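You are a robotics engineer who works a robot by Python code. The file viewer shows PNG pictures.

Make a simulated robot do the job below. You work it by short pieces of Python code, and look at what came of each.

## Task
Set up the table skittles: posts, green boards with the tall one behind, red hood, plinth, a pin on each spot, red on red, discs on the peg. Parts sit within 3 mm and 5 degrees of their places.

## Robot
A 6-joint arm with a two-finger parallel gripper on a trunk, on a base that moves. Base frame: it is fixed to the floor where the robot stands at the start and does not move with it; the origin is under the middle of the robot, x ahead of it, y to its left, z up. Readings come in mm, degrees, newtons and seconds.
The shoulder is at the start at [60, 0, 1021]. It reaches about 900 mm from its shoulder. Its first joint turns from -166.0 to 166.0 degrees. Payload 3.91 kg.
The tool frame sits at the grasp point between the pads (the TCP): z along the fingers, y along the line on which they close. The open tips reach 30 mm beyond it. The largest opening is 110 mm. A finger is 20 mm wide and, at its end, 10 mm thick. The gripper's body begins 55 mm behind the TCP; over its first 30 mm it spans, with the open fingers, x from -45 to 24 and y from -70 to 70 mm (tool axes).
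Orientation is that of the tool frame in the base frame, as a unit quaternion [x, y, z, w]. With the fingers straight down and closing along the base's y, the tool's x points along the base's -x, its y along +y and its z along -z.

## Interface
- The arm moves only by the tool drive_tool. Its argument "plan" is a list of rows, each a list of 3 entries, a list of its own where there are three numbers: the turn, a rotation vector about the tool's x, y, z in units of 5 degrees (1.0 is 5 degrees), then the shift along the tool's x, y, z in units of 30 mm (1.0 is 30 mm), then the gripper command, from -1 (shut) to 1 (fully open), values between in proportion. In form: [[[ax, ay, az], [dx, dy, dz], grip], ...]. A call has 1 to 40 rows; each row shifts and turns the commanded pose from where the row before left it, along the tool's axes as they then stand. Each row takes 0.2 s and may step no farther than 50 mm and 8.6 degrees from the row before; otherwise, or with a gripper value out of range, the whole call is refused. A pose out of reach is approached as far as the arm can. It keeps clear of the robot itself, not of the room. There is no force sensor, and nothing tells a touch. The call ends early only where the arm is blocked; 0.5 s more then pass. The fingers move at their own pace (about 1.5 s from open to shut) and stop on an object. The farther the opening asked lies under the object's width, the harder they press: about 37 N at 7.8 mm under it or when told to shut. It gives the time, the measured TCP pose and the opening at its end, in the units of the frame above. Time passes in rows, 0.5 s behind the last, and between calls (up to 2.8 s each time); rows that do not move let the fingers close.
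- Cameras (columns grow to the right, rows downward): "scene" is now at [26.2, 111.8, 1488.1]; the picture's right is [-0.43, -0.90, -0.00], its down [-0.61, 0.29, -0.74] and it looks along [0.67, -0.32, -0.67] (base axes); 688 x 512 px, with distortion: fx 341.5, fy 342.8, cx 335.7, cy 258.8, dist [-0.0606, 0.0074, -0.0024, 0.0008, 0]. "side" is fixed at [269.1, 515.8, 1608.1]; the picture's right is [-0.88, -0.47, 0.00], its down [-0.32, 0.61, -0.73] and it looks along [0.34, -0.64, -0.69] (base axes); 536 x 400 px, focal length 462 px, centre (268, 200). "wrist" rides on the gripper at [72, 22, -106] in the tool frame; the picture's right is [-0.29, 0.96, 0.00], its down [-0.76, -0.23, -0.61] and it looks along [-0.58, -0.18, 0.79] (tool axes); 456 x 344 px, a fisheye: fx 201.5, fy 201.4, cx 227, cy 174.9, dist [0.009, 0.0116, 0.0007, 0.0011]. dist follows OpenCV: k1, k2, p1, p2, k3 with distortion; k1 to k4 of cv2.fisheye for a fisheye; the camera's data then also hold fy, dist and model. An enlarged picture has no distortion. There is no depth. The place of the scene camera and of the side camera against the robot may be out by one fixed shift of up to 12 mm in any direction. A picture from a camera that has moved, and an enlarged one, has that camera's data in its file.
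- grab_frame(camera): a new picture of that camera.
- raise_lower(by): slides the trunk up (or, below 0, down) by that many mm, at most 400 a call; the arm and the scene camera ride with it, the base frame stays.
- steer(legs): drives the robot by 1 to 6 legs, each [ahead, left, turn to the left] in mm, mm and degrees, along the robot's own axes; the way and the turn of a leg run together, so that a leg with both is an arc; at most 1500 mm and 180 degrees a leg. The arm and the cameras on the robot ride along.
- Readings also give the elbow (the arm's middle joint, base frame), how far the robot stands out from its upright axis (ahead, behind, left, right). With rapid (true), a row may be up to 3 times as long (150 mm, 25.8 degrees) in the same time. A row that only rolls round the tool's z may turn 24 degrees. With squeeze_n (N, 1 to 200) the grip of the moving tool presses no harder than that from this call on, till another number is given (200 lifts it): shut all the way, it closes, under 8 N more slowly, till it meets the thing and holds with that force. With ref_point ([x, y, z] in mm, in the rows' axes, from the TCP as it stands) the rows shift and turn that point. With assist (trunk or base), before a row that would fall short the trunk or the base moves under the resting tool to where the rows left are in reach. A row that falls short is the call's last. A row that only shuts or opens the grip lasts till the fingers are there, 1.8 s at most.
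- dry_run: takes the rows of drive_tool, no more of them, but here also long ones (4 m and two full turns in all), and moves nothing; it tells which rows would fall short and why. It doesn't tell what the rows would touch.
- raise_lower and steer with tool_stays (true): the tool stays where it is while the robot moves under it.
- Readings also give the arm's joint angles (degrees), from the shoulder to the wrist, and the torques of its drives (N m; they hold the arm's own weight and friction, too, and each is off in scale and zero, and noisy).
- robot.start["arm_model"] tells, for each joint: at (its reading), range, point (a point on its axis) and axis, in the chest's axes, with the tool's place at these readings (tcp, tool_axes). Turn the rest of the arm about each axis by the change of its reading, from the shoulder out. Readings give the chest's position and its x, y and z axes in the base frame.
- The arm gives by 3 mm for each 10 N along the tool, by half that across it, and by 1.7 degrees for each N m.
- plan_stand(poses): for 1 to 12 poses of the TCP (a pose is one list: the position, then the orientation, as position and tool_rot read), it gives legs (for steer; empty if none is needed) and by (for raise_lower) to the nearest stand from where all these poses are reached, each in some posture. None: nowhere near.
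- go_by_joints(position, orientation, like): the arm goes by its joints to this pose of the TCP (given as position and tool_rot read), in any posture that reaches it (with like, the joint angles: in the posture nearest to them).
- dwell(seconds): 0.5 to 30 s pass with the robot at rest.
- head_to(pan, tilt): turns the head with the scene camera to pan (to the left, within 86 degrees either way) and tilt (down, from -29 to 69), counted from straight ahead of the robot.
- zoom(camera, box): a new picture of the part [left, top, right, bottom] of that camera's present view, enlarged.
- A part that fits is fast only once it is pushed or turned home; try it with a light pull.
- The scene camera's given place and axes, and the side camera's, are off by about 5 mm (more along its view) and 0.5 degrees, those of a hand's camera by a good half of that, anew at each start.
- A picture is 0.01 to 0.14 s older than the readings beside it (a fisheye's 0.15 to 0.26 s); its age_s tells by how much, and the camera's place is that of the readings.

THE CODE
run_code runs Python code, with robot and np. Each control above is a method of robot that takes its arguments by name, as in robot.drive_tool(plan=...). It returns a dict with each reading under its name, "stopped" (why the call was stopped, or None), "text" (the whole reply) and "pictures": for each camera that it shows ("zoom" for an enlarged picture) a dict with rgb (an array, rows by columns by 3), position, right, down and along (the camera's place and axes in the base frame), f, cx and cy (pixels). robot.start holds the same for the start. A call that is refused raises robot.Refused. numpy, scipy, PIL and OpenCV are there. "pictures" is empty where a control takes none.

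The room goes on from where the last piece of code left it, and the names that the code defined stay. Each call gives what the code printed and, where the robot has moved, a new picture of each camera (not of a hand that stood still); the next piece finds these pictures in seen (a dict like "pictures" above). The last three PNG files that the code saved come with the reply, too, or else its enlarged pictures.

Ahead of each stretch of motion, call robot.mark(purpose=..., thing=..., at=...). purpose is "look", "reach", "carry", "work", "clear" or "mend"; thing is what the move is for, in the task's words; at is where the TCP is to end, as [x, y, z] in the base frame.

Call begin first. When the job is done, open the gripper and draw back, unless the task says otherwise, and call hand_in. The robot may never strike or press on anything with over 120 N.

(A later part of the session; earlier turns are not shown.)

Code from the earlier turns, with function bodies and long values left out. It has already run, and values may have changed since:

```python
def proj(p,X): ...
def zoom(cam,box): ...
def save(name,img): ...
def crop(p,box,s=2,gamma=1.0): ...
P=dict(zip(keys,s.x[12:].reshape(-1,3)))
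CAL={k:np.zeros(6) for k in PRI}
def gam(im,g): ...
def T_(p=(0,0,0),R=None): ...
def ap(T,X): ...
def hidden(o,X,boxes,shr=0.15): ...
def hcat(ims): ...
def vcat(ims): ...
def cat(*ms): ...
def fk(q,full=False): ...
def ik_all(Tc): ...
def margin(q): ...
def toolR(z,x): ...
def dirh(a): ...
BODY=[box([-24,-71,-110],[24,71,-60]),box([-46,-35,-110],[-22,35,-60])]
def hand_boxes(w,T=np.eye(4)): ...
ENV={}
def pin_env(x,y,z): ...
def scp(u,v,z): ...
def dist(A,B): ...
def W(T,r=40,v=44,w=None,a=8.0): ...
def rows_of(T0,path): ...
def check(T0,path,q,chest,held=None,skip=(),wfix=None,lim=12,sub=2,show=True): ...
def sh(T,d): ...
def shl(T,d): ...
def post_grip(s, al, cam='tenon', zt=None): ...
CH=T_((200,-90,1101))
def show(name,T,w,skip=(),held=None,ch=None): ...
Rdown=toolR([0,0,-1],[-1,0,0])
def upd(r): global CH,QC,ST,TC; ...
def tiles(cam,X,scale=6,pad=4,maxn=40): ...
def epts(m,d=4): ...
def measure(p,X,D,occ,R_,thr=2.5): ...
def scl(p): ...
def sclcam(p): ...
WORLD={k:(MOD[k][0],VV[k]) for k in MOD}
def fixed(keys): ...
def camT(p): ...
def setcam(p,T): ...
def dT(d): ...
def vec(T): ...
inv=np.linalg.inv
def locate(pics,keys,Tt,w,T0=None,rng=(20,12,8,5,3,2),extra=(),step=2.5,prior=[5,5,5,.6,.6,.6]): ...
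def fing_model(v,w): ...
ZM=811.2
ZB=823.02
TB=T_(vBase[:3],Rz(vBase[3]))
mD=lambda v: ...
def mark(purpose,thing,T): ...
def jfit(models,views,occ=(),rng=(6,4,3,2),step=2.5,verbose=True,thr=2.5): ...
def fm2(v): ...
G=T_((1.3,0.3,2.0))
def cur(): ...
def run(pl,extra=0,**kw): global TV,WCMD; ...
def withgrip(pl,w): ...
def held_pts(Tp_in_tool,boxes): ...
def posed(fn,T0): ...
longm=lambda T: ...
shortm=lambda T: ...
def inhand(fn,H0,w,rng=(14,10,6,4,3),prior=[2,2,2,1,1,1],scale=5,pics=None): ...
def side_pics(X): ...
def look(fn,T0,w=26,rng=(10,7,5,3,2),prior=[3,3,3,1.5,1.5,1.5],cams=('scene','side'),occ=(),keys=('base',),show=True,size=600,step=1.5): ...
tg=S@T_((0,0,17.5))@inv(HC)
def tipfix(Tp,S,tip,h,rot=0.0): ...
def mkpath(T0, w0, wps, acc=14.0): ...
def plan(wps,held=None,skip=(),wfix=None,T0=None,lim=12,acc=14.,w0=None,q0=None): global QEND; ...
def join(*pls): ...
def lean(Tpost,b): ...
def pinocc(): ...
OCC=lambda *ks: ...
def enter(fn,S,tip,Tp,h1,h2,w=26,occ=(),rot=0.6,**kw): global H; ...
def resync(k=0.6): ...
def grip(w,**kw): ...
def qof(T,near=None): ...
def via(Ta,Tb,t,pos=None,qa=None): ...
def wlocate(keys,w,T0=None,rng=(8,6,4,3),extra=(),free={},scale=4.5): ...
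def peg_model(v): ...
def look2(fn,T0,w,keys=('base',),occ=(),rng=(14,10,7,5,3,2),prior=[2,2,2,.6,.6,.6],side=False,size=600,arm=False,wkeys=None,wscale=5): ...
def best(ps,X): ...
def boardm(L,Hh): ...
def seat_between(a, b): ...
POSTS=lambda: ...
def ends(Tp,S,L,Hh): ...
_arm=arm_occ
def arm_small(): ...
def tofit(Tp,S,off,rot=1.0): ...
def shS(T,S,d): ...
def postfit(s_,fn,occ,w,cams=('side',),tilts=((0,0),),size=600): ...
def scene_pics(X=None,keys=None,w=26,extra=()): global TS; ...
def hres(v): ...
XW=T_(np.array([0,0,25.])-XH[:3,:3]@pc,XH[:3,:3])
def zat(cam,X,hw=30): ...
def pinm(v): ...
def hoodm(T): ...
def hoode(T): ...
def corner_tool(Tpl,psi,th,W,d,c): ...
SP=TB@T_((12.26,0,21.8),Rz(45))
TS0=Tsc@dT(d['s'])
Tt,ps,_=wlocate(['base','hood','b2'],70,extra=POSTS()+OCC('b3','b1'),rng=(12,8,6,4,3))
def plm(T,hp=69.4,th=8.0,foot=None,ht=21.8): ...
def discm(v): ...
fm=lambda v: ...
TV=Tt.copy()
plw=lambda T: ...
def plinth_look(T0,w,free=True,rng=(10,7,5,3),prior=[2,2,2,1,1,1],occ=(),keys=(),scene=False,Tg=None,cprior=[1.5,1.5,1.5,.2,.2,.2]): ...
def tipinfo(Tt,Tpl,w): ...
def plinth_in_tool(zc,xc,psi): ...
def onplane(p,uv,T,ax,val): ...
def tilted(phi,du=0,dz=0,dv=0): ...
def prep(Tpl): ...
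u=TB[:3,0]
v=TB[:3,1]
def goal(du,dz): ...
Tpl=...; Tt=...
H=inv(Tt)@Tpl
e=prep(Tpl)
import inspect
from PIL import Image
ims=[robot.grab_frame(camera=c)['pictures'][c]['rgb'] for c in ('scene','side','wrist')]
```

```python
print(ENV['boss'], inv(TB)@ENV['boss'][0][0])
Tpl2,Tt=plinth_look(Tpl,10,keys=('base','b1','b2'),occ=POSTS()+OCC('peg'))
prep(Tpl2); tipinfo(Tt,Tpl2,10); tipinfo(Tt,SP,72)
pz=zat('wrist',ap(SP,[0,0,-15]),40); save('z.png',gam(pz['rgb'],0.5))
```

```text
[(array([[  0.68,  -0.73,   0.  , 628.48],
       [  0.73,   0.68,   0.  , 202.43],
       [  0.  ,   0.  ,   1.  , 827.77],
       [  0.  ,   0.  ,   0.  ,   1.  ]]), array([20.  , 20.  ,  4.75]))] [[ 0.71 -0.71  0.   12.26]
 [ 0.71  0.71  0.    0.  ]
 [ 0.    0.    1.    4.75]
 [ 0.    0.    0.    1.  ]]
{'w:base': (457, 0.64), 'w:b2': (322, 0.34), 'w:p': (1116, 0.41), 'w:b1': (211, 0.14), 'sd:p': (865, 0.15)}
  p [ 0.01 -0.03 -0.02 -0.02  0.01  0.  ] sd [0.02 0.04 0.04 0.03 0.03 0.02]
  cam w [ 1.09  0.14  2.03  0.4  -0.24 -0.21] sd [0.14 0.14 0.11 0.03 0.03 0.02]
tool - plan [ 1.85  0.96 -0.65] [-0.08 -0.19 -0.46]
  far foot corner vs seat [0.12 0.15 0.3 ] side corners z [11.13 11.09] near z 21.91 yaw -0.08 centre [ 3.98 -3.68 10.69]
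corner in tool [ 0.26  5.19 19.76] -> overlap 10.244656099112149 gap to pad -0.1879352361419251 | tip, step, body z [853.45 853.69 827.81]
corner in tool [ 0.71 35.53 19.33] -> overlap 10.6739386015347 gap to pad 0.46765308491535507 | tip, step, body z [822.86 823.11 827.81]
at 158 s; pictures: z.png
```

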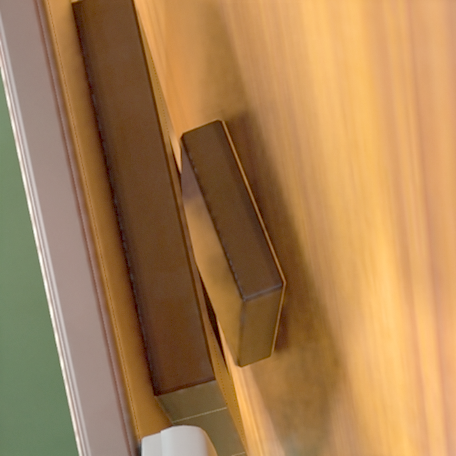

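```python
T1=sh(TV,-0.8*u-0.1*v)
mark('carry','plinth',T1)
r=run((TV.copy(),[(T1,0)]))
Tpl,Tt=plinth_look(sh(Tpl2,-0.6*u),10,keys=('base','b1','b2'),occ=POSTS()+OCC('peg'))
prep(Tpl); tipinfo(Tt,Tpl,10); tipinfo(Tt,SP,72)
```

```text
t 158.8 stopped None pos [514.92 197.08 873.78] read-plan [0.18 1.22 1.42] [-0.11 -0.07 -0.16] w 9.8 q [-81.4  55.1  97.3 -98.3  75.1  63.3] tq [ -0.37 -16.15  -2.34  -0.94   1.03  -0.11]
{'w:base': (509, 0.75), 'w:b2': (412, 0.29), 'w:p': (1317, 0.38), 'w:b1': (197, 0.14), 'sd:p': (863, 0.15)}
  p [-0.6  -0.2  -0.01  0.02 -0.04  0.1 ] sd [0.02 0.04 0.04 0.02 0.03 0.02]
  cam w [ 0.8  -0.38  2.33  0.37 -0.2  -0.17] sd [0.13 0.13 0.1  0.03 0.03 0.02]
tool - plan [ 2.41  0.78 -0.62] [-0.08 -0.14 -0.43]
  far foot corner vs seat [-0.76 -0.31  0.35] side corners z [11.22 11.07] near z 21.94 yaw 0.02 centre [ 2.95 -3.46 10.73]
corner in tool [ 0.66  5.29 19.11] -> overlap 10.893255152678535 gap to pad -0.2886061710011063 | tip, step, body z [853.46 853.73 827.9 ]
corner in tool [ 0.45 35.51 19.62] -> overlap 10.37974115712558 gap to pad 0.48522286985451046 | tip, step, body z [822.88 823.15 827.9 ]
at 159 s; pictures: scene, wrist, side, 1077_zoom.png, 1078_zoom.png, 1079_zoom.png
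```

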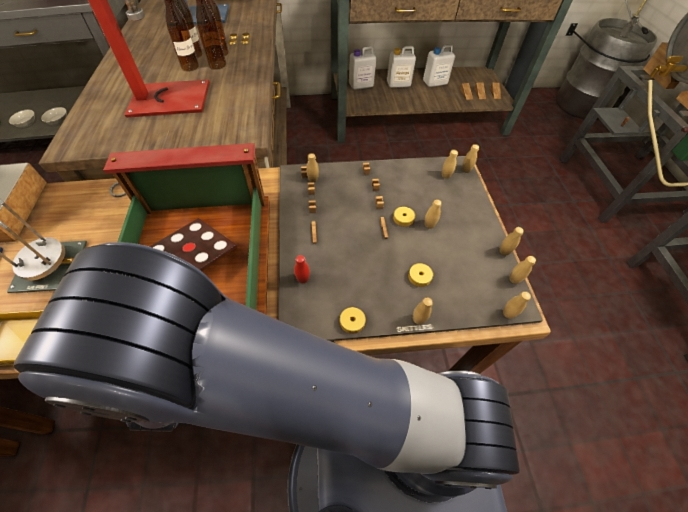

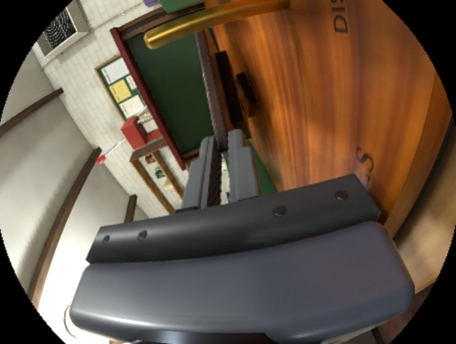

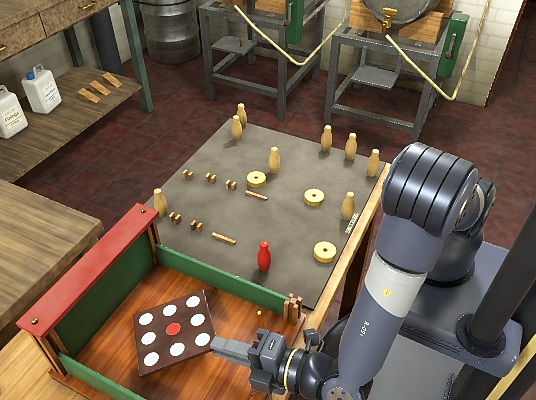

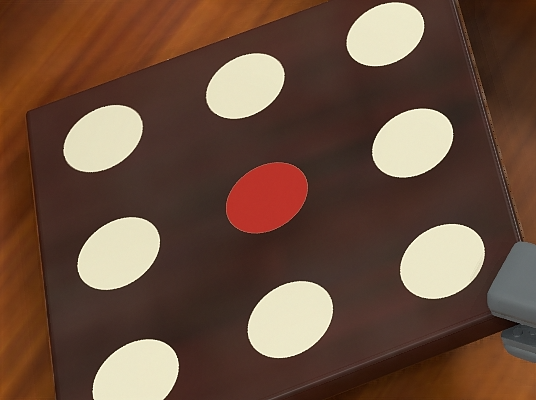

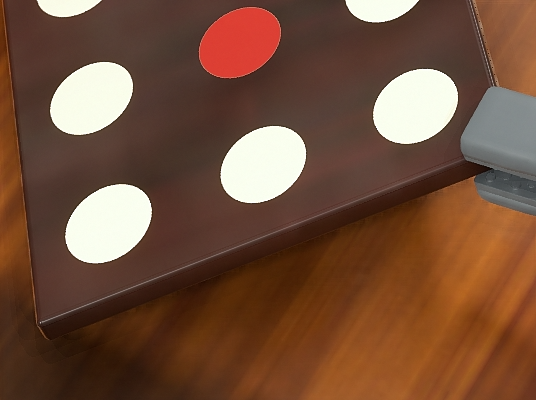

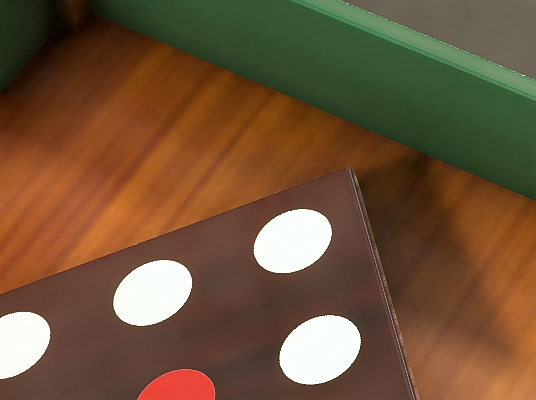

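```python
mark('carry','plinth',TV)
r=grip(72)
Tpl,Tt=plinth_look(SP,72,keys=('base','b1','b2'),occ=POSTS()+OCC('peg'),rng=(14,10,7,5,3),prior=[3,3,3,2,2,2])
prep(Tpl); tipinfo(Tt,Tpl,72)
pz=zat('wrist',ap(SP,[0,0,-15]),40); save('z.png',gam(pz['rgb'],0.5))
```

```text
t 160.0 stopped None pos [514.92 197.08 873.78] read-plan [-0.62  0.62  1.22] [-0.28 -0.14 -0.09] w 72.2 q [-81.4  55.   97.2 -98.3  75.1  63. ] tq [ -0.13 -15.11  -2.5   -0.9    0.74   0.03]
{'w:base': (45, 0.48), 'w:b2': (215, 0.35), 'w:p': (1741, 0.61), 'w:b1': (237, 0.31), 'sd:p': (1000, 0.19)}
  p [-0.42  0.12 -0.07  0.05  0.21 -0.04] sd [0.01 0.04 0.06 0.03 0.04 0.02]
  cam w [ 0.79 -0.12  1.9   0.32 -0.23 -0.31] sd [0.2  0.16 0.12 0.03 0.04 0.03]
tool - plan [ 1.87  0.74 -0.41] [-0.15 -0.28 -0.39]
  far foot corner vs seat [-0.45 -0.3  -0.25] side corners z [-0.18  0.04] near z 0.11 yaw -0.04 centre [-0.42  0.12 -0.07]
corner in tool [ 0.55 35.5  19.66] -> overlap 10.339264999236036 gap to pad 0.5009698100964215 | tip, step, body z [823.14 823.34 827.96]
at 160 s; pictures: scene, wrist, side, z.png
```

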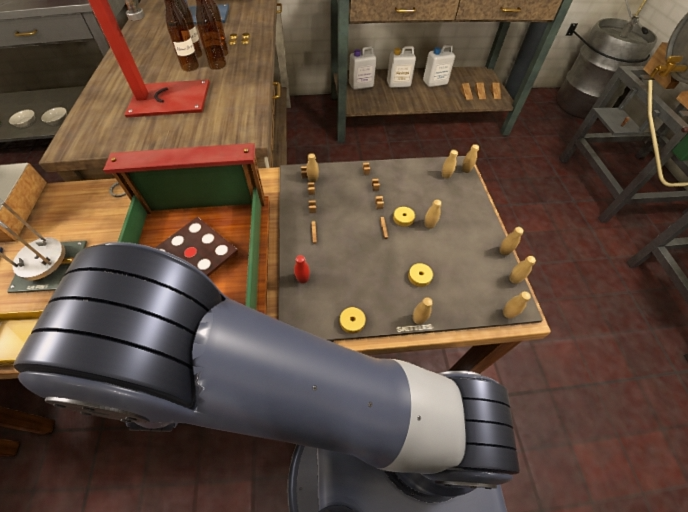

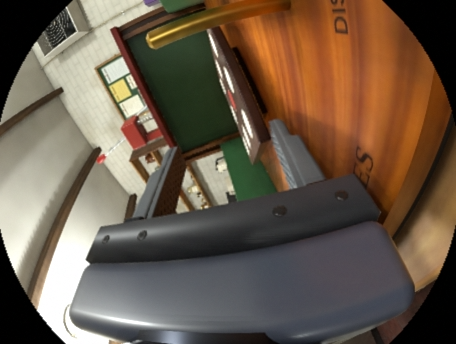

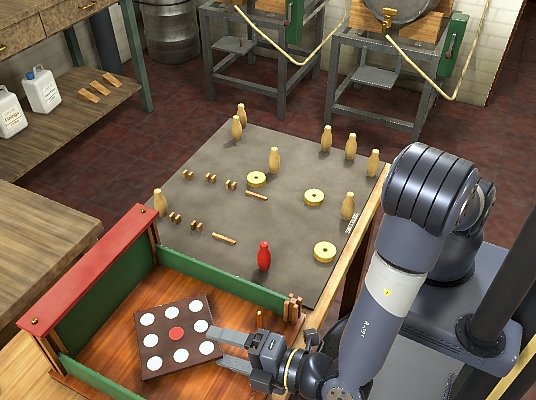

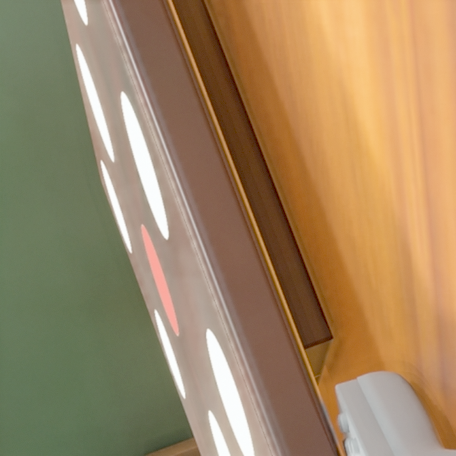

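```python
SPm=T_(Tpl[:3,3]*[1,1,0]+[0,0,SP[2,3]],SP[:3,:3]); ENV['plinth']=plw(SPm)[1]
print(WORLD.keys(), WORLD['plinth'][1], P)
ims=[]
for k in ['pinR','pin4','pin8','pin1']:
    X=np.array([P[k][0],P[k][1],ZM+38]); ims.append(gam(zat('side',X,22)['rgb'],0.8))
save('pins_side.png',vcat([hcat(ims[:2]),hcat(ims[2:])]))
print(BODY)
```

```text
dict_keys(['base', 'b1', 'b2', 'b3', 'hood', 'plinth', 'A', 'B', 'C', 'D', 'pFR', 'pFL']) [ 579.31 -162.79  833.03    1.68  139.32    8.01   45.98   12.75] {'s00': array([ 624.16, -115.67,  831.83]), 's01': array([ 625.5 , -161.8 ,  831.83]), 's02': array([ 626.84, -207.97,  831.83]), 's10': array([ 577.95, -117.  ,  831.83]), 's11': array([ 579.32, -163.21,  831.83]), 's12': array([ 580.7 , -209.33,  831.83]), 's20': array([ 531.86, -118.4 ,  831.84]), 's21': array([ 533.19, -164.56,  831.83]), 's22': array([ 534.49, -210.69,  831.83]), 'hoodF': array([ 803.68, -378.39,  818.85]), 'hoodN': array([ 534.87, -414.47,  818.85]), 'd1': array([ 723.47, -265.51,  825.87]), 'd2': array([ 564.4 , -273.99,  825.88]), 'd3': array([ 471.49, -125.1 ,  826.23]), 'peg': array([504.28, 113.04, 881.36]), 'BRa': array([790.13,  83.12, 821.6 ]), 'BRb': array([790.5 ,  63.66, 821.63]), 'BRc': array([771.96,  62.87, 821.61]), 'BRd': array([771.63,  82.23, 821.6 ]), 'BLa': array([782.11, 353.72, 821.62]), 'BLb': array([782.38, 334.39, 821.61]), 'BLc': array([763.19, 333.74, 821.61]), 'BLd': array([762.52, 353.  , 821.61]), 'FRa': array([466.45,  69.77, 821.59]), 'FRb': array([466.77,  55.83, 821.63]), 'FRc': array([453.56,  55.44, 821.65]), 'FRd': array([453.16,  69.16, 821.62]), 'bBR': array([799.85,  53.47, 821.61]), 'bBL': array([791.58, 364.47, 821.61]), 'bFR': array([440.51,  41.59, 821.58]), 'dia_a': array([656.64, 204.22, 828.94]), 'dia_b': array([629.4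 , 175.76, 830.14]), 'dia_c': array([601.12, 201.68, 829.09]), 'dia_d': array([626.56, 230.72, 831.61]), 'matBL': array([924.53,  31.53, 807.22]), 'pinR': array([572.85, -30.9 , 886.55]), 'pin1': array([863.95, -55.86, 887.15]), 'pin2': array([ 862.68, -400.62,  887.74]), 'pin3': array([ 882.11, -460.26,  887.06]), 'pin4': array([ 701.63, -323.05,  888.13]), 'pin5': array([ 619.22, -476.45,  887.31]), 'pin6': array([ 547.59, -475.15,  887.06]), 'pin7': array([ 472.07, -435.97,  887.13]), 'pin8': array([ 470.44, -254.8 ,  887.13]), 'tallL': array([ 906.78, -147.03,  946.59]), 'tallR': array([ 915.83, -401.7 ,  946.58]), 'b2L': array([821.21,  20.58, 866.92]), 'b2R': array([ 830.9 , -283.9 ,  866.92]), 'b1L': array([760.62,  19.01, 866.92]), 'b1R': array([ 770.49, -285.78,  866.92]), 'p00': array([646.32, -92.28, 829.05]), 'p02': array([ 650.91, -231.76,  829.18]), 'p22': array([ 511.65, -234.06,  830.64]), 'p20': array([507.54, -96.25, 830.59]), 'matFL': array([435.67,  15.38, 807.23]), 'matFR': array([ 452.73, -505.52,  807.22])}
[(array([[  1. ,   0. ,   0. ,   0. ],
       [  0. ,   1. ,   0. ,   0. ],
       [  0. ,   0. ,   1. , -86.5],
       [  0. ,   0. ,   0. ,   1. ]]), array([24. , 57. , 25.5])), (array([[  1.,   0.,   0., -34.],
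       [  0.,   1.,   0.,   0.],
       [  0.,   0.,   1., -88.],
       [  0.,   0.,   0.,   1.]]), array([12., 30., 24.]))]
at 160 s; pictures: pins_side.png
```

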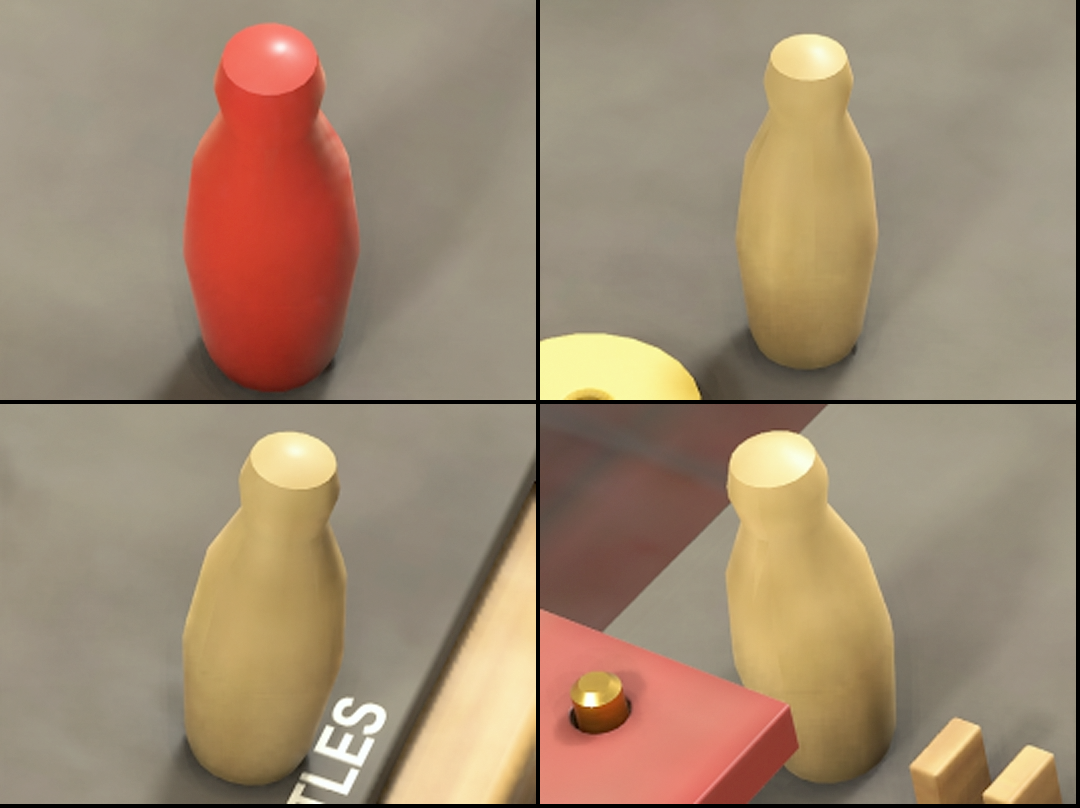

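```python
def rev_params(prof,T,o,step=1.5,circles=None):
    """sample list for a body of revolution seen from o: ('s',seg,t,side) or ('c',vertex,angle)"""
    c=ap(inv(T),o); rho=np.hypot(c[0],c[1]); S=[]; ang=[]
    for i in range(len(prof)-1):
        (z0,r0),(z1,r1)=prof[i],prof[i+1]; k=(r1-r0)/(z1-z0); cs=(r0+k*(c[2]-z0))/max(rho,1e-6); ang.append(np.arccos(np.clip(cs,-1,1)))
        if abs(cs)<0.98:
            n=max(2,int(abs(z1-z0)/step))
            for t in (np.arange(n)+1)/(n+1):
                for s in(-1,1): S.append((0,i,t,s))
    th=np.arctan2(c[1],c[0]); A=[0. if c[2]>prof[0][0] else np.pi]+ang+[np.pi if c[2]>prof[-1][0] else 0.]
    for j,(z,r) in enumerate(prof):
        a0,a1=A[j],A[j+1]
        if j==len(prof)-1 and c[2]>z: a0,a1=0,np.pi
        elif 0<j<len(prof)-1:
            k0=(prof[j][1]-prof[j-1][1])/(prof[j][0]-prof[j-1][0]); k1=(prof[j+1][1]-prof[j][1])/(prof[j+1][0]-prof[j][0])
            if k1>k0: continue
        a0,a1=min(a0,a1),max(a0,a1); n=int((a1-a0)*r/step)
        for a in a0+(a1-a0)*(np.arange(n)+.5)/max(n,1):
            for s in(-1,1): S.append((1,j,th+s*a,0))
    return np.array(S)
def rev_pts(prof,T,o,S):
    prof=np.array(prof,float); c=ap(inv(T),o); rho=np.hypot(c[0],c[1]); th=np.arctan2(c[1],c[0]); i=S[:,1].astype(int); m=S[:,0]==0
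    i1=np.minimum(i+1,len(prof)-1); z0,r0=prof[i].T; z1,r1=prof[i1].T; k=(r1-r0)/np.where(z1!=z0,z1-z0,1)
    a=np.where(m,th+S[:,3]*np.arccos(np.clip((r0+k*(c[2]-z0))/rho,-1,1)),S[:,2]); t=np.where(m,S[:,2],0); z=z0+t*(z1-z0); r=r0+t*(r1-r0)
    X=np.c_[r*np.cos(a),r*np.sin(a),z]; D=np.where(m[:,None],np.c_[k*np.cos(a),k*np.sin(a),np.ones(len(a))],np.c_[-np.sin(a),np.cos(a),0*a]); D/=np.linalg.norm(D,axis=1)[:,None]
    return ap(T,X),D@T[:3,:3].T
def rev_hides(prof,T,o,X,pad=-0.25,start=1.0):
    prof=np.array(prof,float); Xl=ap(inv(T),X); c=ap(inv(T),o); d=c-Xl; L=np.linalg.norm(d,axis=1); d/=L[:,None]
    s=np.arange(start,260,1.5); Q=Xl[:,None,:]+s[None,:,None]*d[:,None,:]; r=np.interp(Q[...,2],prof[:,0],prof[:,1],left=-9,right=-9)
    return ((np.hypot(Q[...,0],Q[...,1])<r+pad)&(s[None]<L[:,None])).any(1)
def revfit(fn,x0,prior,pics,occ=(),others=(),rng=(10,7,5,3,2),verbose=True,thr=2.5,out=None):
    """fn(x)-> list of (prof,T); pics: list of pictures with cameras set; others: list of (prof,T) that hide"""
    x0=np.array(x0,float); x=x0.copy(); pri=np.maximum(np.array(prior,float),1e-6)
    for R_ in rng:
        M=[]; B=fn(x)
        for p in pics:
            o=np.array(p['position']); Hh,Wd=p['rgb'].shape[:2]
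            for b,(prof,T) in enumerate(B):
                uv=proj(p,ap(T,[[0,0,prof[0][0]],[0,0,prof[-1][0]]]))
                if (uv.max(0)<-150).any() or (uv.min(0)>np.array([Wd,Hh])+150).any(): continue
                S=rev_params(prof,T,o); X,D=rev_pts(prof,T,o,S); ok=~rev_hides(prof,T,o,X)
                for b2,(pr2,T2) in enumerate(list(B)+list(others)):
                    if b2!=b and np.linalg.norm(T2[:3,3]-T[:3,3])<220: ok&=~rev_hides(pr2,T2,o,X,pad=1.2)
                S,X,D=S[ok],X[ok],D[ok]
                if not len(S): continue
                m=measure(p,X,D,list(occ)+list(p.get('occ',[])),R_*p.get('rs',1),thr)
                if m is not None: M.append((p,b,S[m[0]],m[1],m[2],m[3]))
        for it in range(3):
            Hs=np.diag(1/pri**2); g=(x-x0)/pri**2; fr=[j for j in range(len(x)) if pri[j]>2e-6]; Bs=[fn(x)]+[fn(x+1e-3*np.eye(len(x))[j]) for j in fr]; rs={}
            for p,b,S,uv,nn,w in M:
                o=np.array(p['position']); f=lambda Bk:((proj(p,rev_pts(*Bk[b],o,S)[0])-uv)*nn).sum(1); r=f(Bs[0]); J=np.array([(f(Bk)-r)/1e-3 for Bk in Bs[1:]]).T
                ww=w*w/(1+(r/max(0.7,R_/4))**2)*p.get('w',1)**2; Hs[np.ix_(fr,fr)]+=J.T@(J*ww[:,None]); g[fr]+=J.T@(r*ww); rs.setdefault(p.get('cam','?'),[]).append(r)
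            x-=np.linalg.solve(Hs,g)
    sd=np.sqrt(np.diag(np.linalg.inv(Hs)))
    if verbose: print({c:(len(np.concatenate(r)),round(float(np.median(np.abs(np.concatenate(r)))),2)) for c,r in rs.items()},'x',x,'sd',sd)
    if out is not None: out.update(M=M,sd=sd,H=Hs)
    return x
def rev_overlay(p,B,size=450,margin=25,g=0.8,occ=()):
    o=np.array(p['position']); Xs=[]
    for prof,T in B:
        S=rev_params(prof,T,o,0.7); X,_=rev_pts(prof,T,o,S); X=X[~rev_hides(prof,T,o,X)]; Xs.append(X)
    X=np.vstack(Xs); uv=proj(p,X); Hh,Wd=p['rgb'].shape[:2]; ins=(uv[:,0]>0)&(uv[:,0]<Wd)&(uv[:,1]>0)&(uv[:,1]<Hh)
    if not ins.any(): return np.zeros((size,10,3),np.uint8)
    lo=np.maximum(uv[ins].min(0)-margin,0); hi=np.minimum(uv[ins].max(0)+margin,[Wd,Hh]); q=crop(p,[lo[0],lo[1],hi[0],hi[1]],size/max(hi-lo),g); im=q['rgb'].copy()
    if len(occ): ins&=~hidden(o,X,list(occ))
    for a in proj(q,X[ins]):
        x,y=int(round(a[0])),int(round(a[1]))
        if 0<=x<im.shape[1] and 0<=y<im.shape[0]: im[y,x]=(0,255,255)
    return im
PK=['pinR']+['pin%d'%i for i in range(1,9)]
PROF=[(0,12),(26,16),(45,14),(59,7.8),(69,9.6),(76,8)]
pics=[dict(zat('side',[P[k][0],P[k][1],ZM+38],30),cam='side') for k in ['pinR','pin4','pin8','pin5','pin6','pin7']]
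def f(x):
    pr=[(0,x[0]),(x[1],x[2]),(x[3],x[4]),(x[5],x[6]),(x[7],x[8]),(x[9],x[10])]
    return [(pr,T_((x[11+2*i],x[12+2*i],ZM))) for i in range(6)]
x0=[12,26,16,45,14,59,7.8,69,9.6,76,8]+sum([list(P[k][:2]) for k in ['pinR','pin4','pin8','pin5','pin6','pin7']],[])
x=revfit(f,x0,[2,5,2,5,2,5,2,5,2,2,2]+[2]*12,pics,rng=(12,9,7,5,3,2))
B=f(x); save('o.png',hcat([rev_overlay(pics[i],[B[i]],size=600) for i in range(4)]))
```

```text
{'side': (1392, 0.24)} x [  11.77   26.53   15.43   47.12   13.48   61.11    8.07   69.24    9.48   75.11    8.    572.55  -31.13  702.46 -324.44  470.59 -255.61  619.57 -477.76
  547.91 -476.25  471.96 -437.2 ] sd [0.05 0.25 0.03 0.24 0.06 0.18 0.05 0.26 0.04 0.07 0.02 0.05 0.07 0.06 0.1  0.04 0.09 0.04 0.1  0.03 0.1  0.03 0.1 ]
at 160 s; pictures: o.png
```

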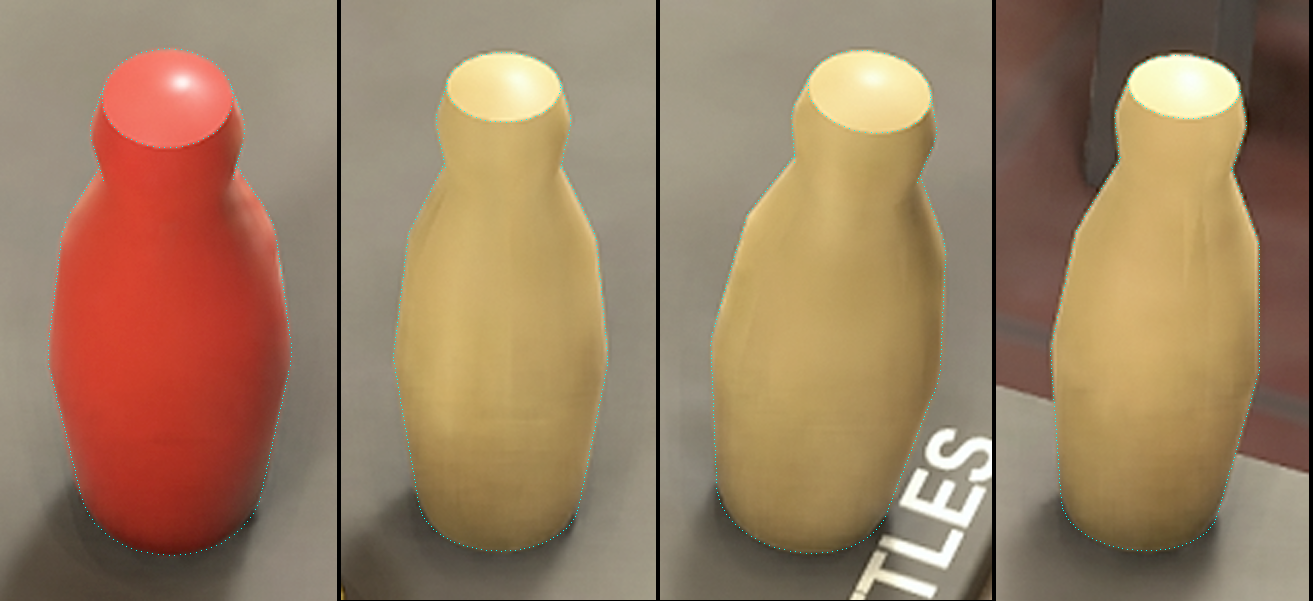

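```python
PROF=[(0,x[0]),(x[1],x[2]),(x[3],x[4]),(x[5],x[6]),(x[7],x[8]),(x[9],x[10])]
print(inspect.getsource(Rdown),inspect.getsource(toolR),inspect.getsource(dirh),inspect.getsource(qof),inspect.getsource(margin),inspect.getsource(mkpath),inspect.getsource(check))
print(CH, ST['text'])
chv=G@CH; _,ps,_,_=fk(QC,True); SHO=ap(chv,ps[0]); print(ap(chv,ps))
def Tdown(x,y,z,yaw): return T_((x,y,z),toolR([0,0,-1],[-np.cos(np.radians(yaw)),-np.sin(np.radians(yaw)),0]))
def az(x,y): return np.degrees(np.arctan2(y-SHO[1],x-SHO[0]))
tg={k:(P[k][0],P[k][1],ZM+90) for k in PK}; tg.update(far=(693,204,935),left=(626,267,935),farUp=(693,204,1010),pin3up=(882,-460,1000),d1=(723,-265,ZM+33),d3=(471,-125,ZM+33),peg=(504,113,870),pegup=(504,113,930))
for dz in (0,60,115):
    print('dz',dz)
    for k,(a,b,c) in tg.items():
        T=Tdown(a,b,c,az(a,b)); print('  ',k,[(q.round(0).tolist(),round(margin(q))) for q in ik_all(inv(sh(chv,[0,0,dz]))@T)][:3])
```

```text
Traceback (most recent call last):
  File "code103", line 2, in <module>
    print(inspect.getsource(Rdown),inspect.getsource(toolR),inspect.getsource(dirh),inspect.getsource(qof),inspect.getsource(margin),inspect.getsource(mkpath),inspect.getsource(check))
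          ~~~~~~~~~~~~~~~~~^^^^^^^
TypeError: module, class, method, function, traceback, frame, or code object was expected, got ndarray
at 160 s; pictures: none, as the robot has not moved
```

```python
print(Rdown); 
print(CH, ST['text'])
chv=G@CH; _,ps,_,_=fk(QC,True); SHO=ap(chv,ps[0]); print(ap(chv,ps))
def Tdown(x,y,z,yaw): return T_((x,y,z),toolR([0,0,-1],[-np.cos(np.radians(yaw)),-np.sin(np.radians(yaw)),0]))
def az(x,y): return np.degrees(np.arctan2(y-SHO[1],x-SHO[0]))
tg={k:(P[k][0],P[k][1],ZM+90) for k in PK}; tg.update(far=(693,204,935),left=(626,267,935),farUp=(693,204,1010),pin3up=(882,-460,1000),d1=(723,-265,ZM+33),d3=(471,-125,ZM+33),peg=(504,113,870),pegup=(504,113,930))
for dz in (0,115):
    print('dz',dz)
    for k,(a,b,c) in tg.items():
        T=Tdown(a,b,c,az(a,b)); print('  ',k,[(q.round(0).tolist(),round(margin(q))) for q in ik_all(inv(sh(chv,[0,0,dz]))@T)][:2])
```

```text
[[-1.  0.  0.]
 [ 0.  1.  0.]
 [ 0.  0. -1.]]
[[   1.    -0.    -0.   193. ]
 [   0.     1.     0.  -229. ]
 [  -0.    -0.     1.   985.1]
 [   0.     0.     0.     1. ]] time: 160.0
position: [513.0, 197.4, 873.0]
tool_rot: [0.564, -0.514, 0.43, -0.483]
gripper_width: 72.2
joint angles: [-81.4, 55.0, 0.0, 97.2, -98.3, 75.1, 63.0]
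joint torques: [-0.13, -15.11, -0.67, -2.5, -0.9, 0.74, 0.03]
elbow: [294.7, 47.5, 1217.9]
joints allow a turn about the tool's z of: [100.0, -230.0]
trunk travel left (down, up): [-426.0, 164.0]
robot x, y, heading: [189.2, -232.9, 0.1]
stands out: [360.0, 296.0, 468.0, 296.0]
chest position: [193.0, -229.0, 985.1]
chest axes: [[1.0, 0.004, 0.0], [-0.004, 1.0, -0.0017], [0.0, 0.0017, 1.0]]
head pan, tilt: [-3.0, 55.9]
[[ 254.2  -228.54  821.6 ]
 [ 254.14 -228.24  987.3 ]
 [ 295.01   50.25 1220.09]
 [ 298.47   73.33 1110.93]
 [ 313.94  178.28  908.64]
 [ 382.63  185.43  897.21]]
dz 0
   pinR [([-31.0, 24.0, 102.0, 0.0, 53.0, -0.0], 50), ([-31.0, 24.0, 102.0, -180.0, -53.0, 180.0], -16)]
   pin1 [([-16.0, 62.0, 37.0, 0.0, 81.0, -0.0], 34), ([-16.0, 62.0, 37.0, -180.0, -81.0, 180.0], -16)]
   pin2 [([16.0, 61.0, 38.0, 0.0, 81.0, -0.0], 34), ([16.0, 61.0, 38.0, -180.0, -81.0, 180.0], -16)]
   pin3 [([21.0, 71.0, 19.0, 0.0, 90.0, -0.0], 17), ([21.0, 71.0, 19.0, -180.0, -90.0, 180.0], -16)]
   pin4 [([12.0, 35.0, 86.0, 0.0, 59.0, -0.0], 56), ([12.0, 35.0, 86.0, -180.0, -59.0, 180.0], -16)]
   pin5 [([34.0, 33.0, 89.0, 0.0, 58.0, -0.0], 57), ([34.0, 33.0, 89.0, -180.0, -58.0, 180.0], -16)]
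   pin6 [([40.0, 26.0, 101.0, 0.0, 54.0, -0.0], 51), ([40.0, 26.0, 101.0, -180.0, -54.0, 180.0], -16)]
   pin7 [([44.0, 15.0, 116.0, 0.0, 50.0, -0.0], 36), ([44.0, 15.0, 116.0, -180.0, -50.0, 180.0], -16)]
   pin8 [([7.0, 3.0, 129.0, 0.0, 48.0, -0.0], 23), ([7.0, 3.0, 129.0, -180.0, -48.0, 180.0], -16)]
   far [([-44.0, 56.0, 41.0, 0.0, 83.0, -0.0], 32), ([-44.0, 56.0, 41.0, -180.0, -83.0, 180.0], -16)]
   left [([-53.0, 57.0, 40.0, 0.0, 83.0, -0.0], 32), ([-53.0, 57.0, 40.0, -180.0, -83.0, 180.0], -16)]
   farUp [([-44.0, 54.0, 32.0, 0.0, 94.0, -0.0], 21), ([-44.0, 54.0, 32.0, -180.0, -94.0, 180.0], -16)]
   pin3up []
   d1 [([5.0, 42.0, 85.0, 0.0, 53.0, -0.0], 62), ([5.0, 42.0, 85.0, -180.0, -53.0, 180.0], -16)]
   d3 [([-25.0, 17.0, 129.0, 0.0, 34.0, -0.0], 23), ([-25.0, 17.0, 129.0, -180.0, -34.0, 180.0], -16)]
   peg [([-54.0, 34.0, 94.0, 0.0, 52.0, -0.0], 58), ([-54.0, 34.0, 94.0, -180.0, -52.0, 180.0], -16)]
   pegup [([-54.0, 28.0, 91.0, 0.0, 61.0, -0.0], 54), ([-54.0, 28.0, 91.0, -180.0, -61.0, 180.0], -16)]
dz 115
   pinR [([-32.0, 40.0, 106.0, 0.0, 34.0, -0.0], 46), ([-32.0, 40.0, 106.0, -180.0, -34.0, 180.0], -16)]
   pin1 [([-16.0, 70.0, 41.0, 0.0, 69.0, -0.0], 39), ([-16.0, 70.0, 41.0, -180.0, -69.0, 180.0], -16)]
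   pin2 [([16.0, 70.0, 42.0, 0.0, 69.0, -0.0], 40), ([16.0, 70.0, 42.0, -180.0, -69.0, 180.0], -16)]
   pin3 [([21.0, 77.0, 26.0, 0.0, 77.0, -0.0], 24), ([21.0, 77.0, 26.0, -180.0, -77.0, 180.0], -16)]
   pin4 [([12.0, 47.0, 89.0, 0.0, 44.0, -0.0], 63), ([12.0, 47.0, 89.0, -180.0, -44.0, 180.0], -16)]
   pin5 [([34.0, 46.0, 92.0, 0.0, 42.0, -0.0], 60), ([34.0, 46.0, 92.0, -180.0, -42.0, 180.0], -16)]
   pin6 [([40.0, 41.0, 104.0, 0.0, 35.0, -0.0], 48), ([40.0, 41.0, 104.0, -180.0, -35.0, 180.0], -16)]
   pin7 [([44.0, 34.0, 120.0, 0.0, 26.0, -0.0], 32), ([44.0, 34.0, 120.0, -180.0, -26.0, 180.0], -16)]
   pin8 [([7.0, 29.0, 134.0, 0.0, 17.0, -0.0], 18), ([7.0, 29.0, 134.0, -180.0, -17.0, 180.0], -16)]
   far [([-44.0, 64.0, 47.0, 0.0, 69.0, -0.0], 45), ([-44.0, 64.0, 47.0, -180.0, -69.0, 180.0], -16)]
   left [([-53.0, 64.0, 46.0, 0.0, 69.0, -0.0], 44), ([-53.0, 64.0, 46.0, -180.0, -69.0, 180.0], -16)]
   farUp [([-44.0, 58.0, 44.0, 0.0, 77.0, -0.0], 38), ([-44.0, 58.0, 44.0, -180.0, -77.0, 180.0], -16)]
   pin3up [([21.0, 71.0, 21.0, 0.0, 88.0, -0.0], 19), ([21.0, 71.0, 21.0, -180.0, -88.0, 180.0], -16)]
   d1 [([5.0, 56.0, 86.0, 0.0, 38.0, -0.0], 62), ([5.0, 56.0, 86.0, -180.0, -38.0, 180.0], -16)]
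   d3 [([-25.0, 44.0, 129.0, 1.0, 7.0, -1.0], 23), ([-25.0, 44.0, 129.0, -179.0, -7.0, 179.0], -15)]
   peg [([-54.0, 48.0, 96.0, 0.0, 35.0, -0.0], 56), ([-54.0, 48.0, 96.0, -180.0, -35.0, 180.0], -16)]
   pegup [([-54.0, 40.0, 96.0, 0.0, 44.0, -0.0], 56), ([-54.0, 40.0, 96.0, -180.0, -44.0, 180.0], -16)]
at 160 s; pictures: none, as the robot has not moved
```

```python
WORLD['plinth']=(posed(plw,SPm),np.zeros(6)); REG=['base','hood','b1','b2','b3','plinth']
sc=robot.grab_frame(camera='scene')['pictures']['scene']; Tsc=camT(sc)@dT(CAL['scene']); print(Tsc[:3,3],TS0[:3,3])
oc=hand_boxes(78,TV)+_arm()+pinocc()+POSTS()
Xr=epts(cat(*[WORLD[k][0](WORLD[k][1]) for k in REG]),8); Xr=Xr[~hidden(Tsc[:3,3],Xr,oc)]
ps=tiles('scene',Xr,scale=5.5)
_,d=jfit(fixed(REG),{'s':([dict(setcam(p,Tsc),w=.3) for p in ps],[2,2,2,.3,.3,.3])},oc,rng=(14,10,6,4,3,2))
TS0=TS=Tsc@dT(d['s'])
PX={}; ims=[]
for k in PK:
    X=[P[k][0],P[k][1],ZM+38]; pa=dict(zat('side',X,30),cam='side',occ=ENV['hood']); pb=dict(zat('scene',X,40),cam='scene')
    oth=[(PROF,T_((P[j][0],P[j][1],ZM))) for j in PK if j!=k]; f=lambda x:[(PROF,T_(x))]
    a=revfit(f,[P[k][0],P[k][1],ZM],[2,2,0],[pa],others=oth,verbose=False); b=revfit(f,[P[k][0],P[k][1],ZM],[2,2,0],[pb],others=oth,verbose=False,rng=(14,10,7,5,3,2))
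    c=revfit(f,(a+b)/2,[2,2,2],[pa,pb],others=oth,verbose=False); PX[k]=(a+b)/2; print(k,a,b,c); ims.append(rev_overlay(pb,f(b),size=300))
save('o.png',vcat([hcat(ims[:5]),hcat(ims[5:])]))
```

```text
[ 210.44  -76.94 1424.48] [ 211.33  -74.14 1540.62]
{'s:hood': (758, 0.14), 's:b3': (161, 0.2), 's:plinth': (29, 0.19), 's:base': (118, 0.18), 's:b2': (311, 0.33)}
  cam s [-0.03 -1.64 -0.69 -0.15  0.02 -0.  ] sd [0.94 0.94 0.71 0.06 0.07 0.04]
pinR [572.54 -31.13 811.2 ] [572.85 -30.52 811.2 ] [572.27 -30.59 811.97]
pin1 [865.23 -56.39 811.2 ] [865.15 -56.08 811.2 ] [864.91 -56.09 811.5 ]
pin2 [ 863.8  -402.23  811.2 ] [ 863.71 -402.01  811.2 ] [ 863.61 -401.96  811.36]
pin3 [ 882.91 -461.34  811.2 ] [ 882.67 -461.17  811.2 ] [ 882.85 -461.26  811.14]
pin4 [ 702.47 -324.44  811.2 ] [ 702.61 -324.26  811.2 ] [ 702.29 -324.11  811.53]
pin5 [ 619.6  -477.79  811.2 ] [ 619.88 -478.    811.2 ] [ 619.64 -477.79  811.36]
pin6 [ 547.88 -476.23  811.2 ] [ 548.3 -476.4  811.2] [ 547.84 -475.9   811.7 ]
pin7 [ 471.99 -437.17  811.2 ] [ 472.31 -437.44  811.2 ] [ 472.05 -437.15  811.4 ]
pin8 [ 470.59 -255.61  811.2 ] [ 470.85 -255.58  811.2 ] [ 470.62 -255.45  811.46]
at 160 s; pictures: o.png
```

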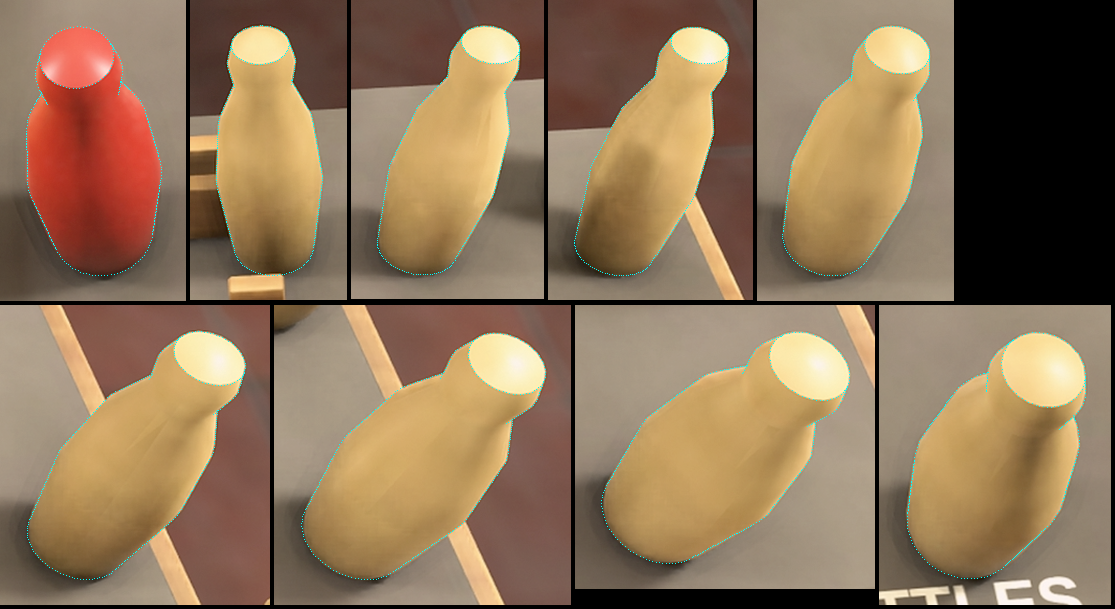

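```python
for k in PK: P[k]=np.array([PX[k][0],PX[k][1],ZM+75.1]); ENV[k]=pin_env(PX[k][0],PX[k][1],ZM)
PT={k:T_(PX[k]) for k in PK}          # present poses of the pins
ZP=SPm[2,3]
def spot(i,j): return ap(SPm,[46*i,46*j,0])
def Tpin(X,yaw=None,lean=0,up=0):
    """tool pose that has the head's ridge 9 mm behind the tips; X: foot of the pin"""
    yaw=az(X[0],X[1]) if yaw is None else yaw; d=dirh(yaw); a=np.radians(lean); z=d*np.sin(a)+np.array([0,0,-np.cos(a)])
    return T_(np.array(X,float)+[0,0,69.2+up]-z*21,toolR(z,-d))
WO=31
k='pin4'; Tg=Tpin(PX[k]); Th=sh(Tg,[0,0,24])
A=sh(TV,-36*u+[0,0,2.5]); Bq=sh(A,[0,0,95]); Tu=sh(Tg,[0,0,75])
wps=[W(A,r=14,v=14),W(via(Bq,Tu,0.04,pos=Bq[:3,3]),r=50,v=36),W(via(Bq,Tu,0.35,pos=[535,90,1015]),r=60,w=WO),W(via(Bq,Tu,0.7,pos=[620,-110,1010]),r=60),W(Tu,r=45),W(Th,v=22)]
pl=plan(wps)
for T,w in pl[1]: print(T[:3,3].round(1),w)
print(robot.dry_run(plan=rows_of(*pl))['text'][:600])
```

```text
rows 25 ikerr 0.04 margin 23 maxstep [8. 5. 3. 7. 4. 7.] min|J6| 63 q_end [12. 33. 84.  0. 63. -0.] 
  near: {('fing', 'base'): (0.5, 0), ('fing', 'plinth'): (1.0, 0), ('body', 'base'): (4.5, 0), ('fing', 'pin4'): (9.1, 24)}
[508.1 196.9 874.3] 72
[494.4 196.4 875.2] 72
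[479.7 195.9 884.6] 72
[478.9 195.9 916.4] 72
[480.3 193.4 952.7] 72
[487.5 179.7 977.5] 31
[496.6 162.5 985.1] 31
[505.8 145.2 992.2] 31
[514.9 127.9 999.3] 31
[ 524.1  110.5 1006.4] 31
[ 534.7   88.9 1011.7] 31
[ 547.1   61.3 1013.9] 31
[ 560.9   29.1 1013.5] 31
[ 574.8   -3.8 1012.7] 31
[ 588.8  -36.6 1011.8] 31
[ 602.8  -69.5 1011. ] 31
[ 617.9 -106.1 1008.7] 31
[ 633.9 -146.1 1004.1] 31
[ 649.3 -186.1  998.1] 31
[ 664.7 -226.2  991.8] 31
[ 680.1 -266.2  985.5] 31
[ 694.4 -303.3  975.9] 31
[ 701.4 -321.5  952.2] 31
[ 702.5 -324.3  932.2] 31
[ 702.5 -324.4  925.4] 31
every row is in reach
at 160 s; pictures: scene, wrist, side
```

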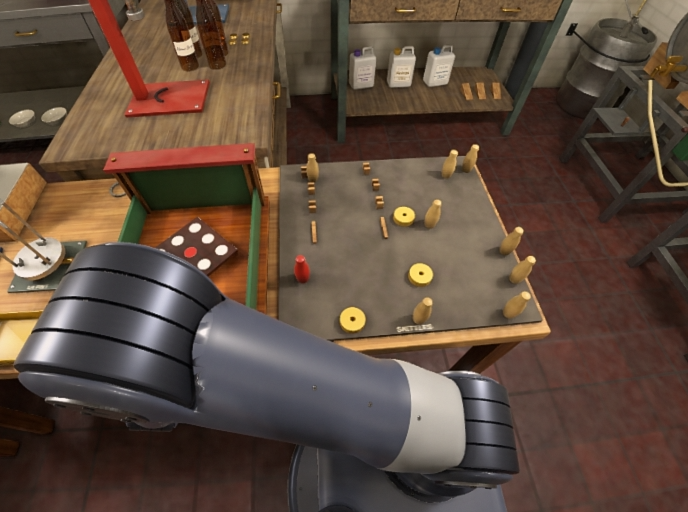

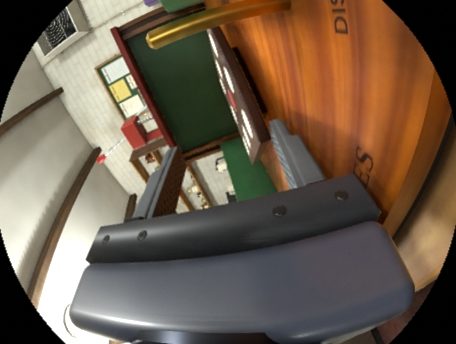

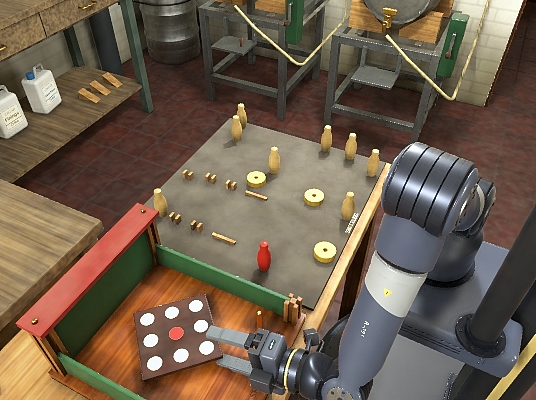

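```python
Bq=sh(A,[0,0,85])
pl=plan([W(A,r=14,v=14),W(Bq,v=36)])
mark('clear','plinth',Bq); r=run(pl)
TV[:3,3]+=0.5*((G@TC)[:3,3]-TV[:3,3])
wps=[W(via(TV,Tu,0.3,pos=[530,100,1010]),r=60,w=WO),W(via(TV,Tu,0.68,pos=[620,-110,1010]),r=60),W(Tu,r=45),W(Th,v=22)]
pl=plan(wps)
mark('reach','pin',Th); r=run(pl)
```

```text
rows 7 ikerr 0.03 margin 38 maxstep [2. 4. 1. 2. 1. 4.] min|J6| 75 q_end [-86.  42. 100. -92.  77.  52.] 
  near: {('fing', 'base'): (0.5, 0), ('fing', 'plinth'): (1.0, 0), ('body', 'base'): (4.5, 0)}
t 161.8 stopped None pos [478.94 195.92 961.28] read-plan [-1.84  1.28  1.32] [-0.29 -0.03 -0.21] w 72.2 q [-86.6  41.8  99.7 -91.1  77.   51.6] tq [  0.08 -12.39  -3.37  -0.97   0.61  -0.05]
rows 22 ikerr 0.02 margin 24 maxstep [9. 3. 3. 7. 4. 5.] min|J6| 63 q_end [12. 33. 84.  0. 63. -0.] 
  near: {('fing', 'pin4'): (9.1, 21)}
t 167.1 stopped None pos [ 702.54 -324.35  925.4 ] read-plan [-0.24 -0.05  0.2 ] [ 0.    0.   -0.11] w 30.6 q [12.  32.8 84.1  0.  63.   0.4] tq [ -0.48 -13.14  -5.37   0.01  -0.06   0.07]
at 167 s; pictures: scene, wrist, side
```

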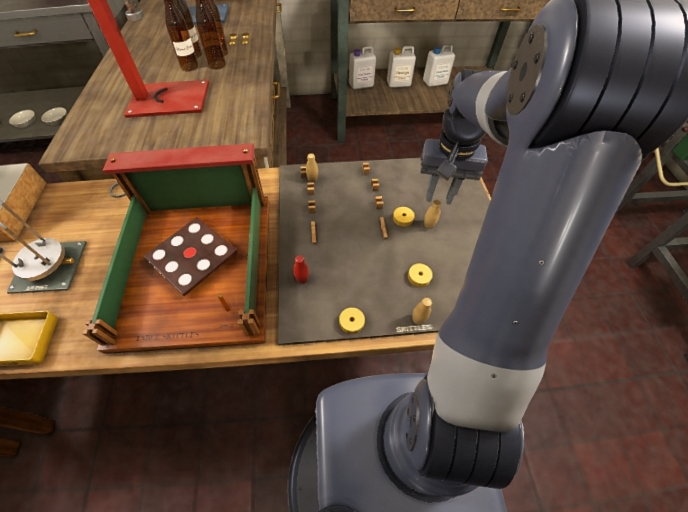

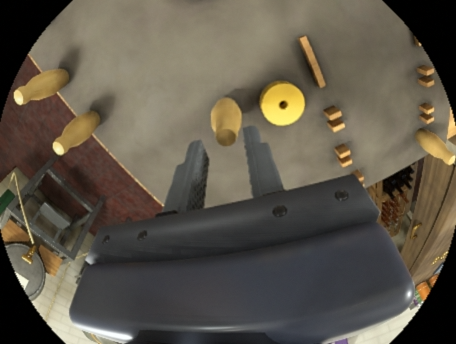

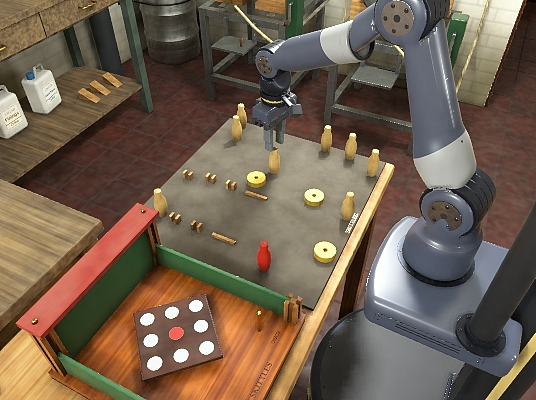

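```python
def wpics(X,w,Tt=None,scale=5):
    Tt=TV if Tt is None else Tt
    return [dict(setcam(p,Tt@XW),occ=hand_boxes(w,Tt)) for p in tiles('wrist',X,scale=scale,pad=8)]
def pin_pts(T): return ap(T,[[r*np.cos(a),r*np.sin(a),z] for z,r in PROF for a in np.arange(0,6.28,.5)])
def others(k): return [(PROF,PT[j]) for j in PK if j!=k]
def see_pin(k,w=WO,show=True):
    """where the pin is, in the planned tool pose's world"""
    ps=wpics(pin_pts(PT[k]),w); f=lambda x:[(PROF,T_(x)@T_(R=PT[k][:3,:3]))]
    x=revfit(f,PT[k][:3,3]-((G@TC)[:3,3]-TV[:3,3])*.5,[2,2,1.0],ps,others=others(k),rng=(20,14,10,7,5,3,2))
    print('pin seen - known',x-PT[k][:3,3],'in tool',ap(inv(TV),x))
    if show: save('o.png',hcat([rev_overlay(p,f(x),size=450) for p in ps]))
    return x
xs=see_pin('pin4')
# cross-check: whole camera pose from several pins
ks=['pin4','pin5','pin6','pin1']; ps=wpics(np.vstack([pin_pts(PT[k]) for k in ks]),WO)
f=lambda x:[(PROF,TV@inv(dT(x))@inv(TV)@PT[k]) for k in ks]
x=revfit(f,np.zeros(6),[2,2,2,.5,.5,.5],ps,rng=(14,10,7,5,3,2)); Tt=TV@dT(x); print('tool - plan',Tt[:3,3]-TV[:3,3])
```

```text
{'wrist': (147, 0.34)} x [ 701.88 -322.53  812.86] sd [0.09 0.05 0.22]
pin seen - known [-0.66  1.83  1.66] in tool [  1.03   1.65 112.54]
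{'wrist': (1077, 0.22)} x [-1.12 -1.59  1.78  0.05 -0.    0.2 ] sd [0.07 0.04 0.06 0.03 0.05 0.01]
tool - plan [ 0.76 -1.79 -1.78]
at 167 s; pictures: o.png
```

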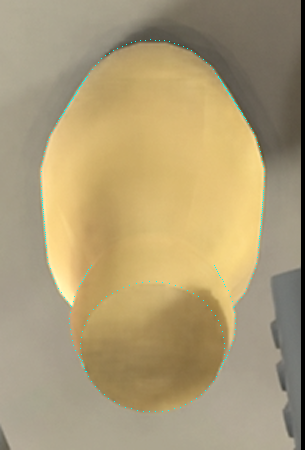

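```python
WG=14.5
k='pin4'; Tg=Tpin(xs,yaw=az(*PX[k][:2]))
pl=plan([W(sh(Tg,[0,0,13]),r=6,v=14),W(Tg,v=12)],skip=(k,))
mark('reach','pin',Tg); r=run(withgrip(pl,WG))
def pin_in_hand(H0,w=18,show=True,prior=[1.5,1.5,1.5,3,3]):
    """H: pin in the tool frame; turned about its head"""
    ps=wpics(ap(TV,pin_pts(H0)),w); hd=T_((0,0,69.2))
    g=lambda x:H0@hd@dT(np.r_[x,0])@inv(hd); f=lambda x:[(PROF,TV@g(x))]
    x=revfit(f,np.zeros(5),prior,ps,rng=(20,14,10,7,5,3,2)); H=g(x)
    print('head in tool',ap(H,[0,0,69.2]),'foot in tool',H[:3,3],'tilt %.1f'%np.degrees(np.arccos((TV@H)[2,2])))
    if show: save('o.png',hcat([rev_overlay(p,f(x),size=450,occ=p['occ']) for p in ps]))
    return H
H=pin_in_hand(inv(TV)@T_(xs))
```

```text
rows 3 ikerr 0.04 margin 52 maxstep [0. 1. 1. 0. 2. 0.] min|J6| 60 q_end [12. 35. 86.  0. 60.  1.] 
  near: {}
t 168.5 stopped None pos [ 701.88 -322.53  903.06] read-plan [-1.38  0.73  0.04] [-0.1   0.13 -0.11] w 17.5 q [11.8 34.5 85.8  0.  59.7  0.7] tq [ -0.19 -13.35  -4.8    0.02  -0.06   0.01]
{'wrist': (99, 0.23)} x [ 1.28 -0.79 -0.47  0.33  0.32] sd [0.18 0.14 0.36 0.1  0.12]
head in tool [-1.42 -0.51 21.47] foot in tool [-0.95 -0.2  90.67] tilt 0.5
at 169 s; pictures: scene, wrist, side, o.png
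```

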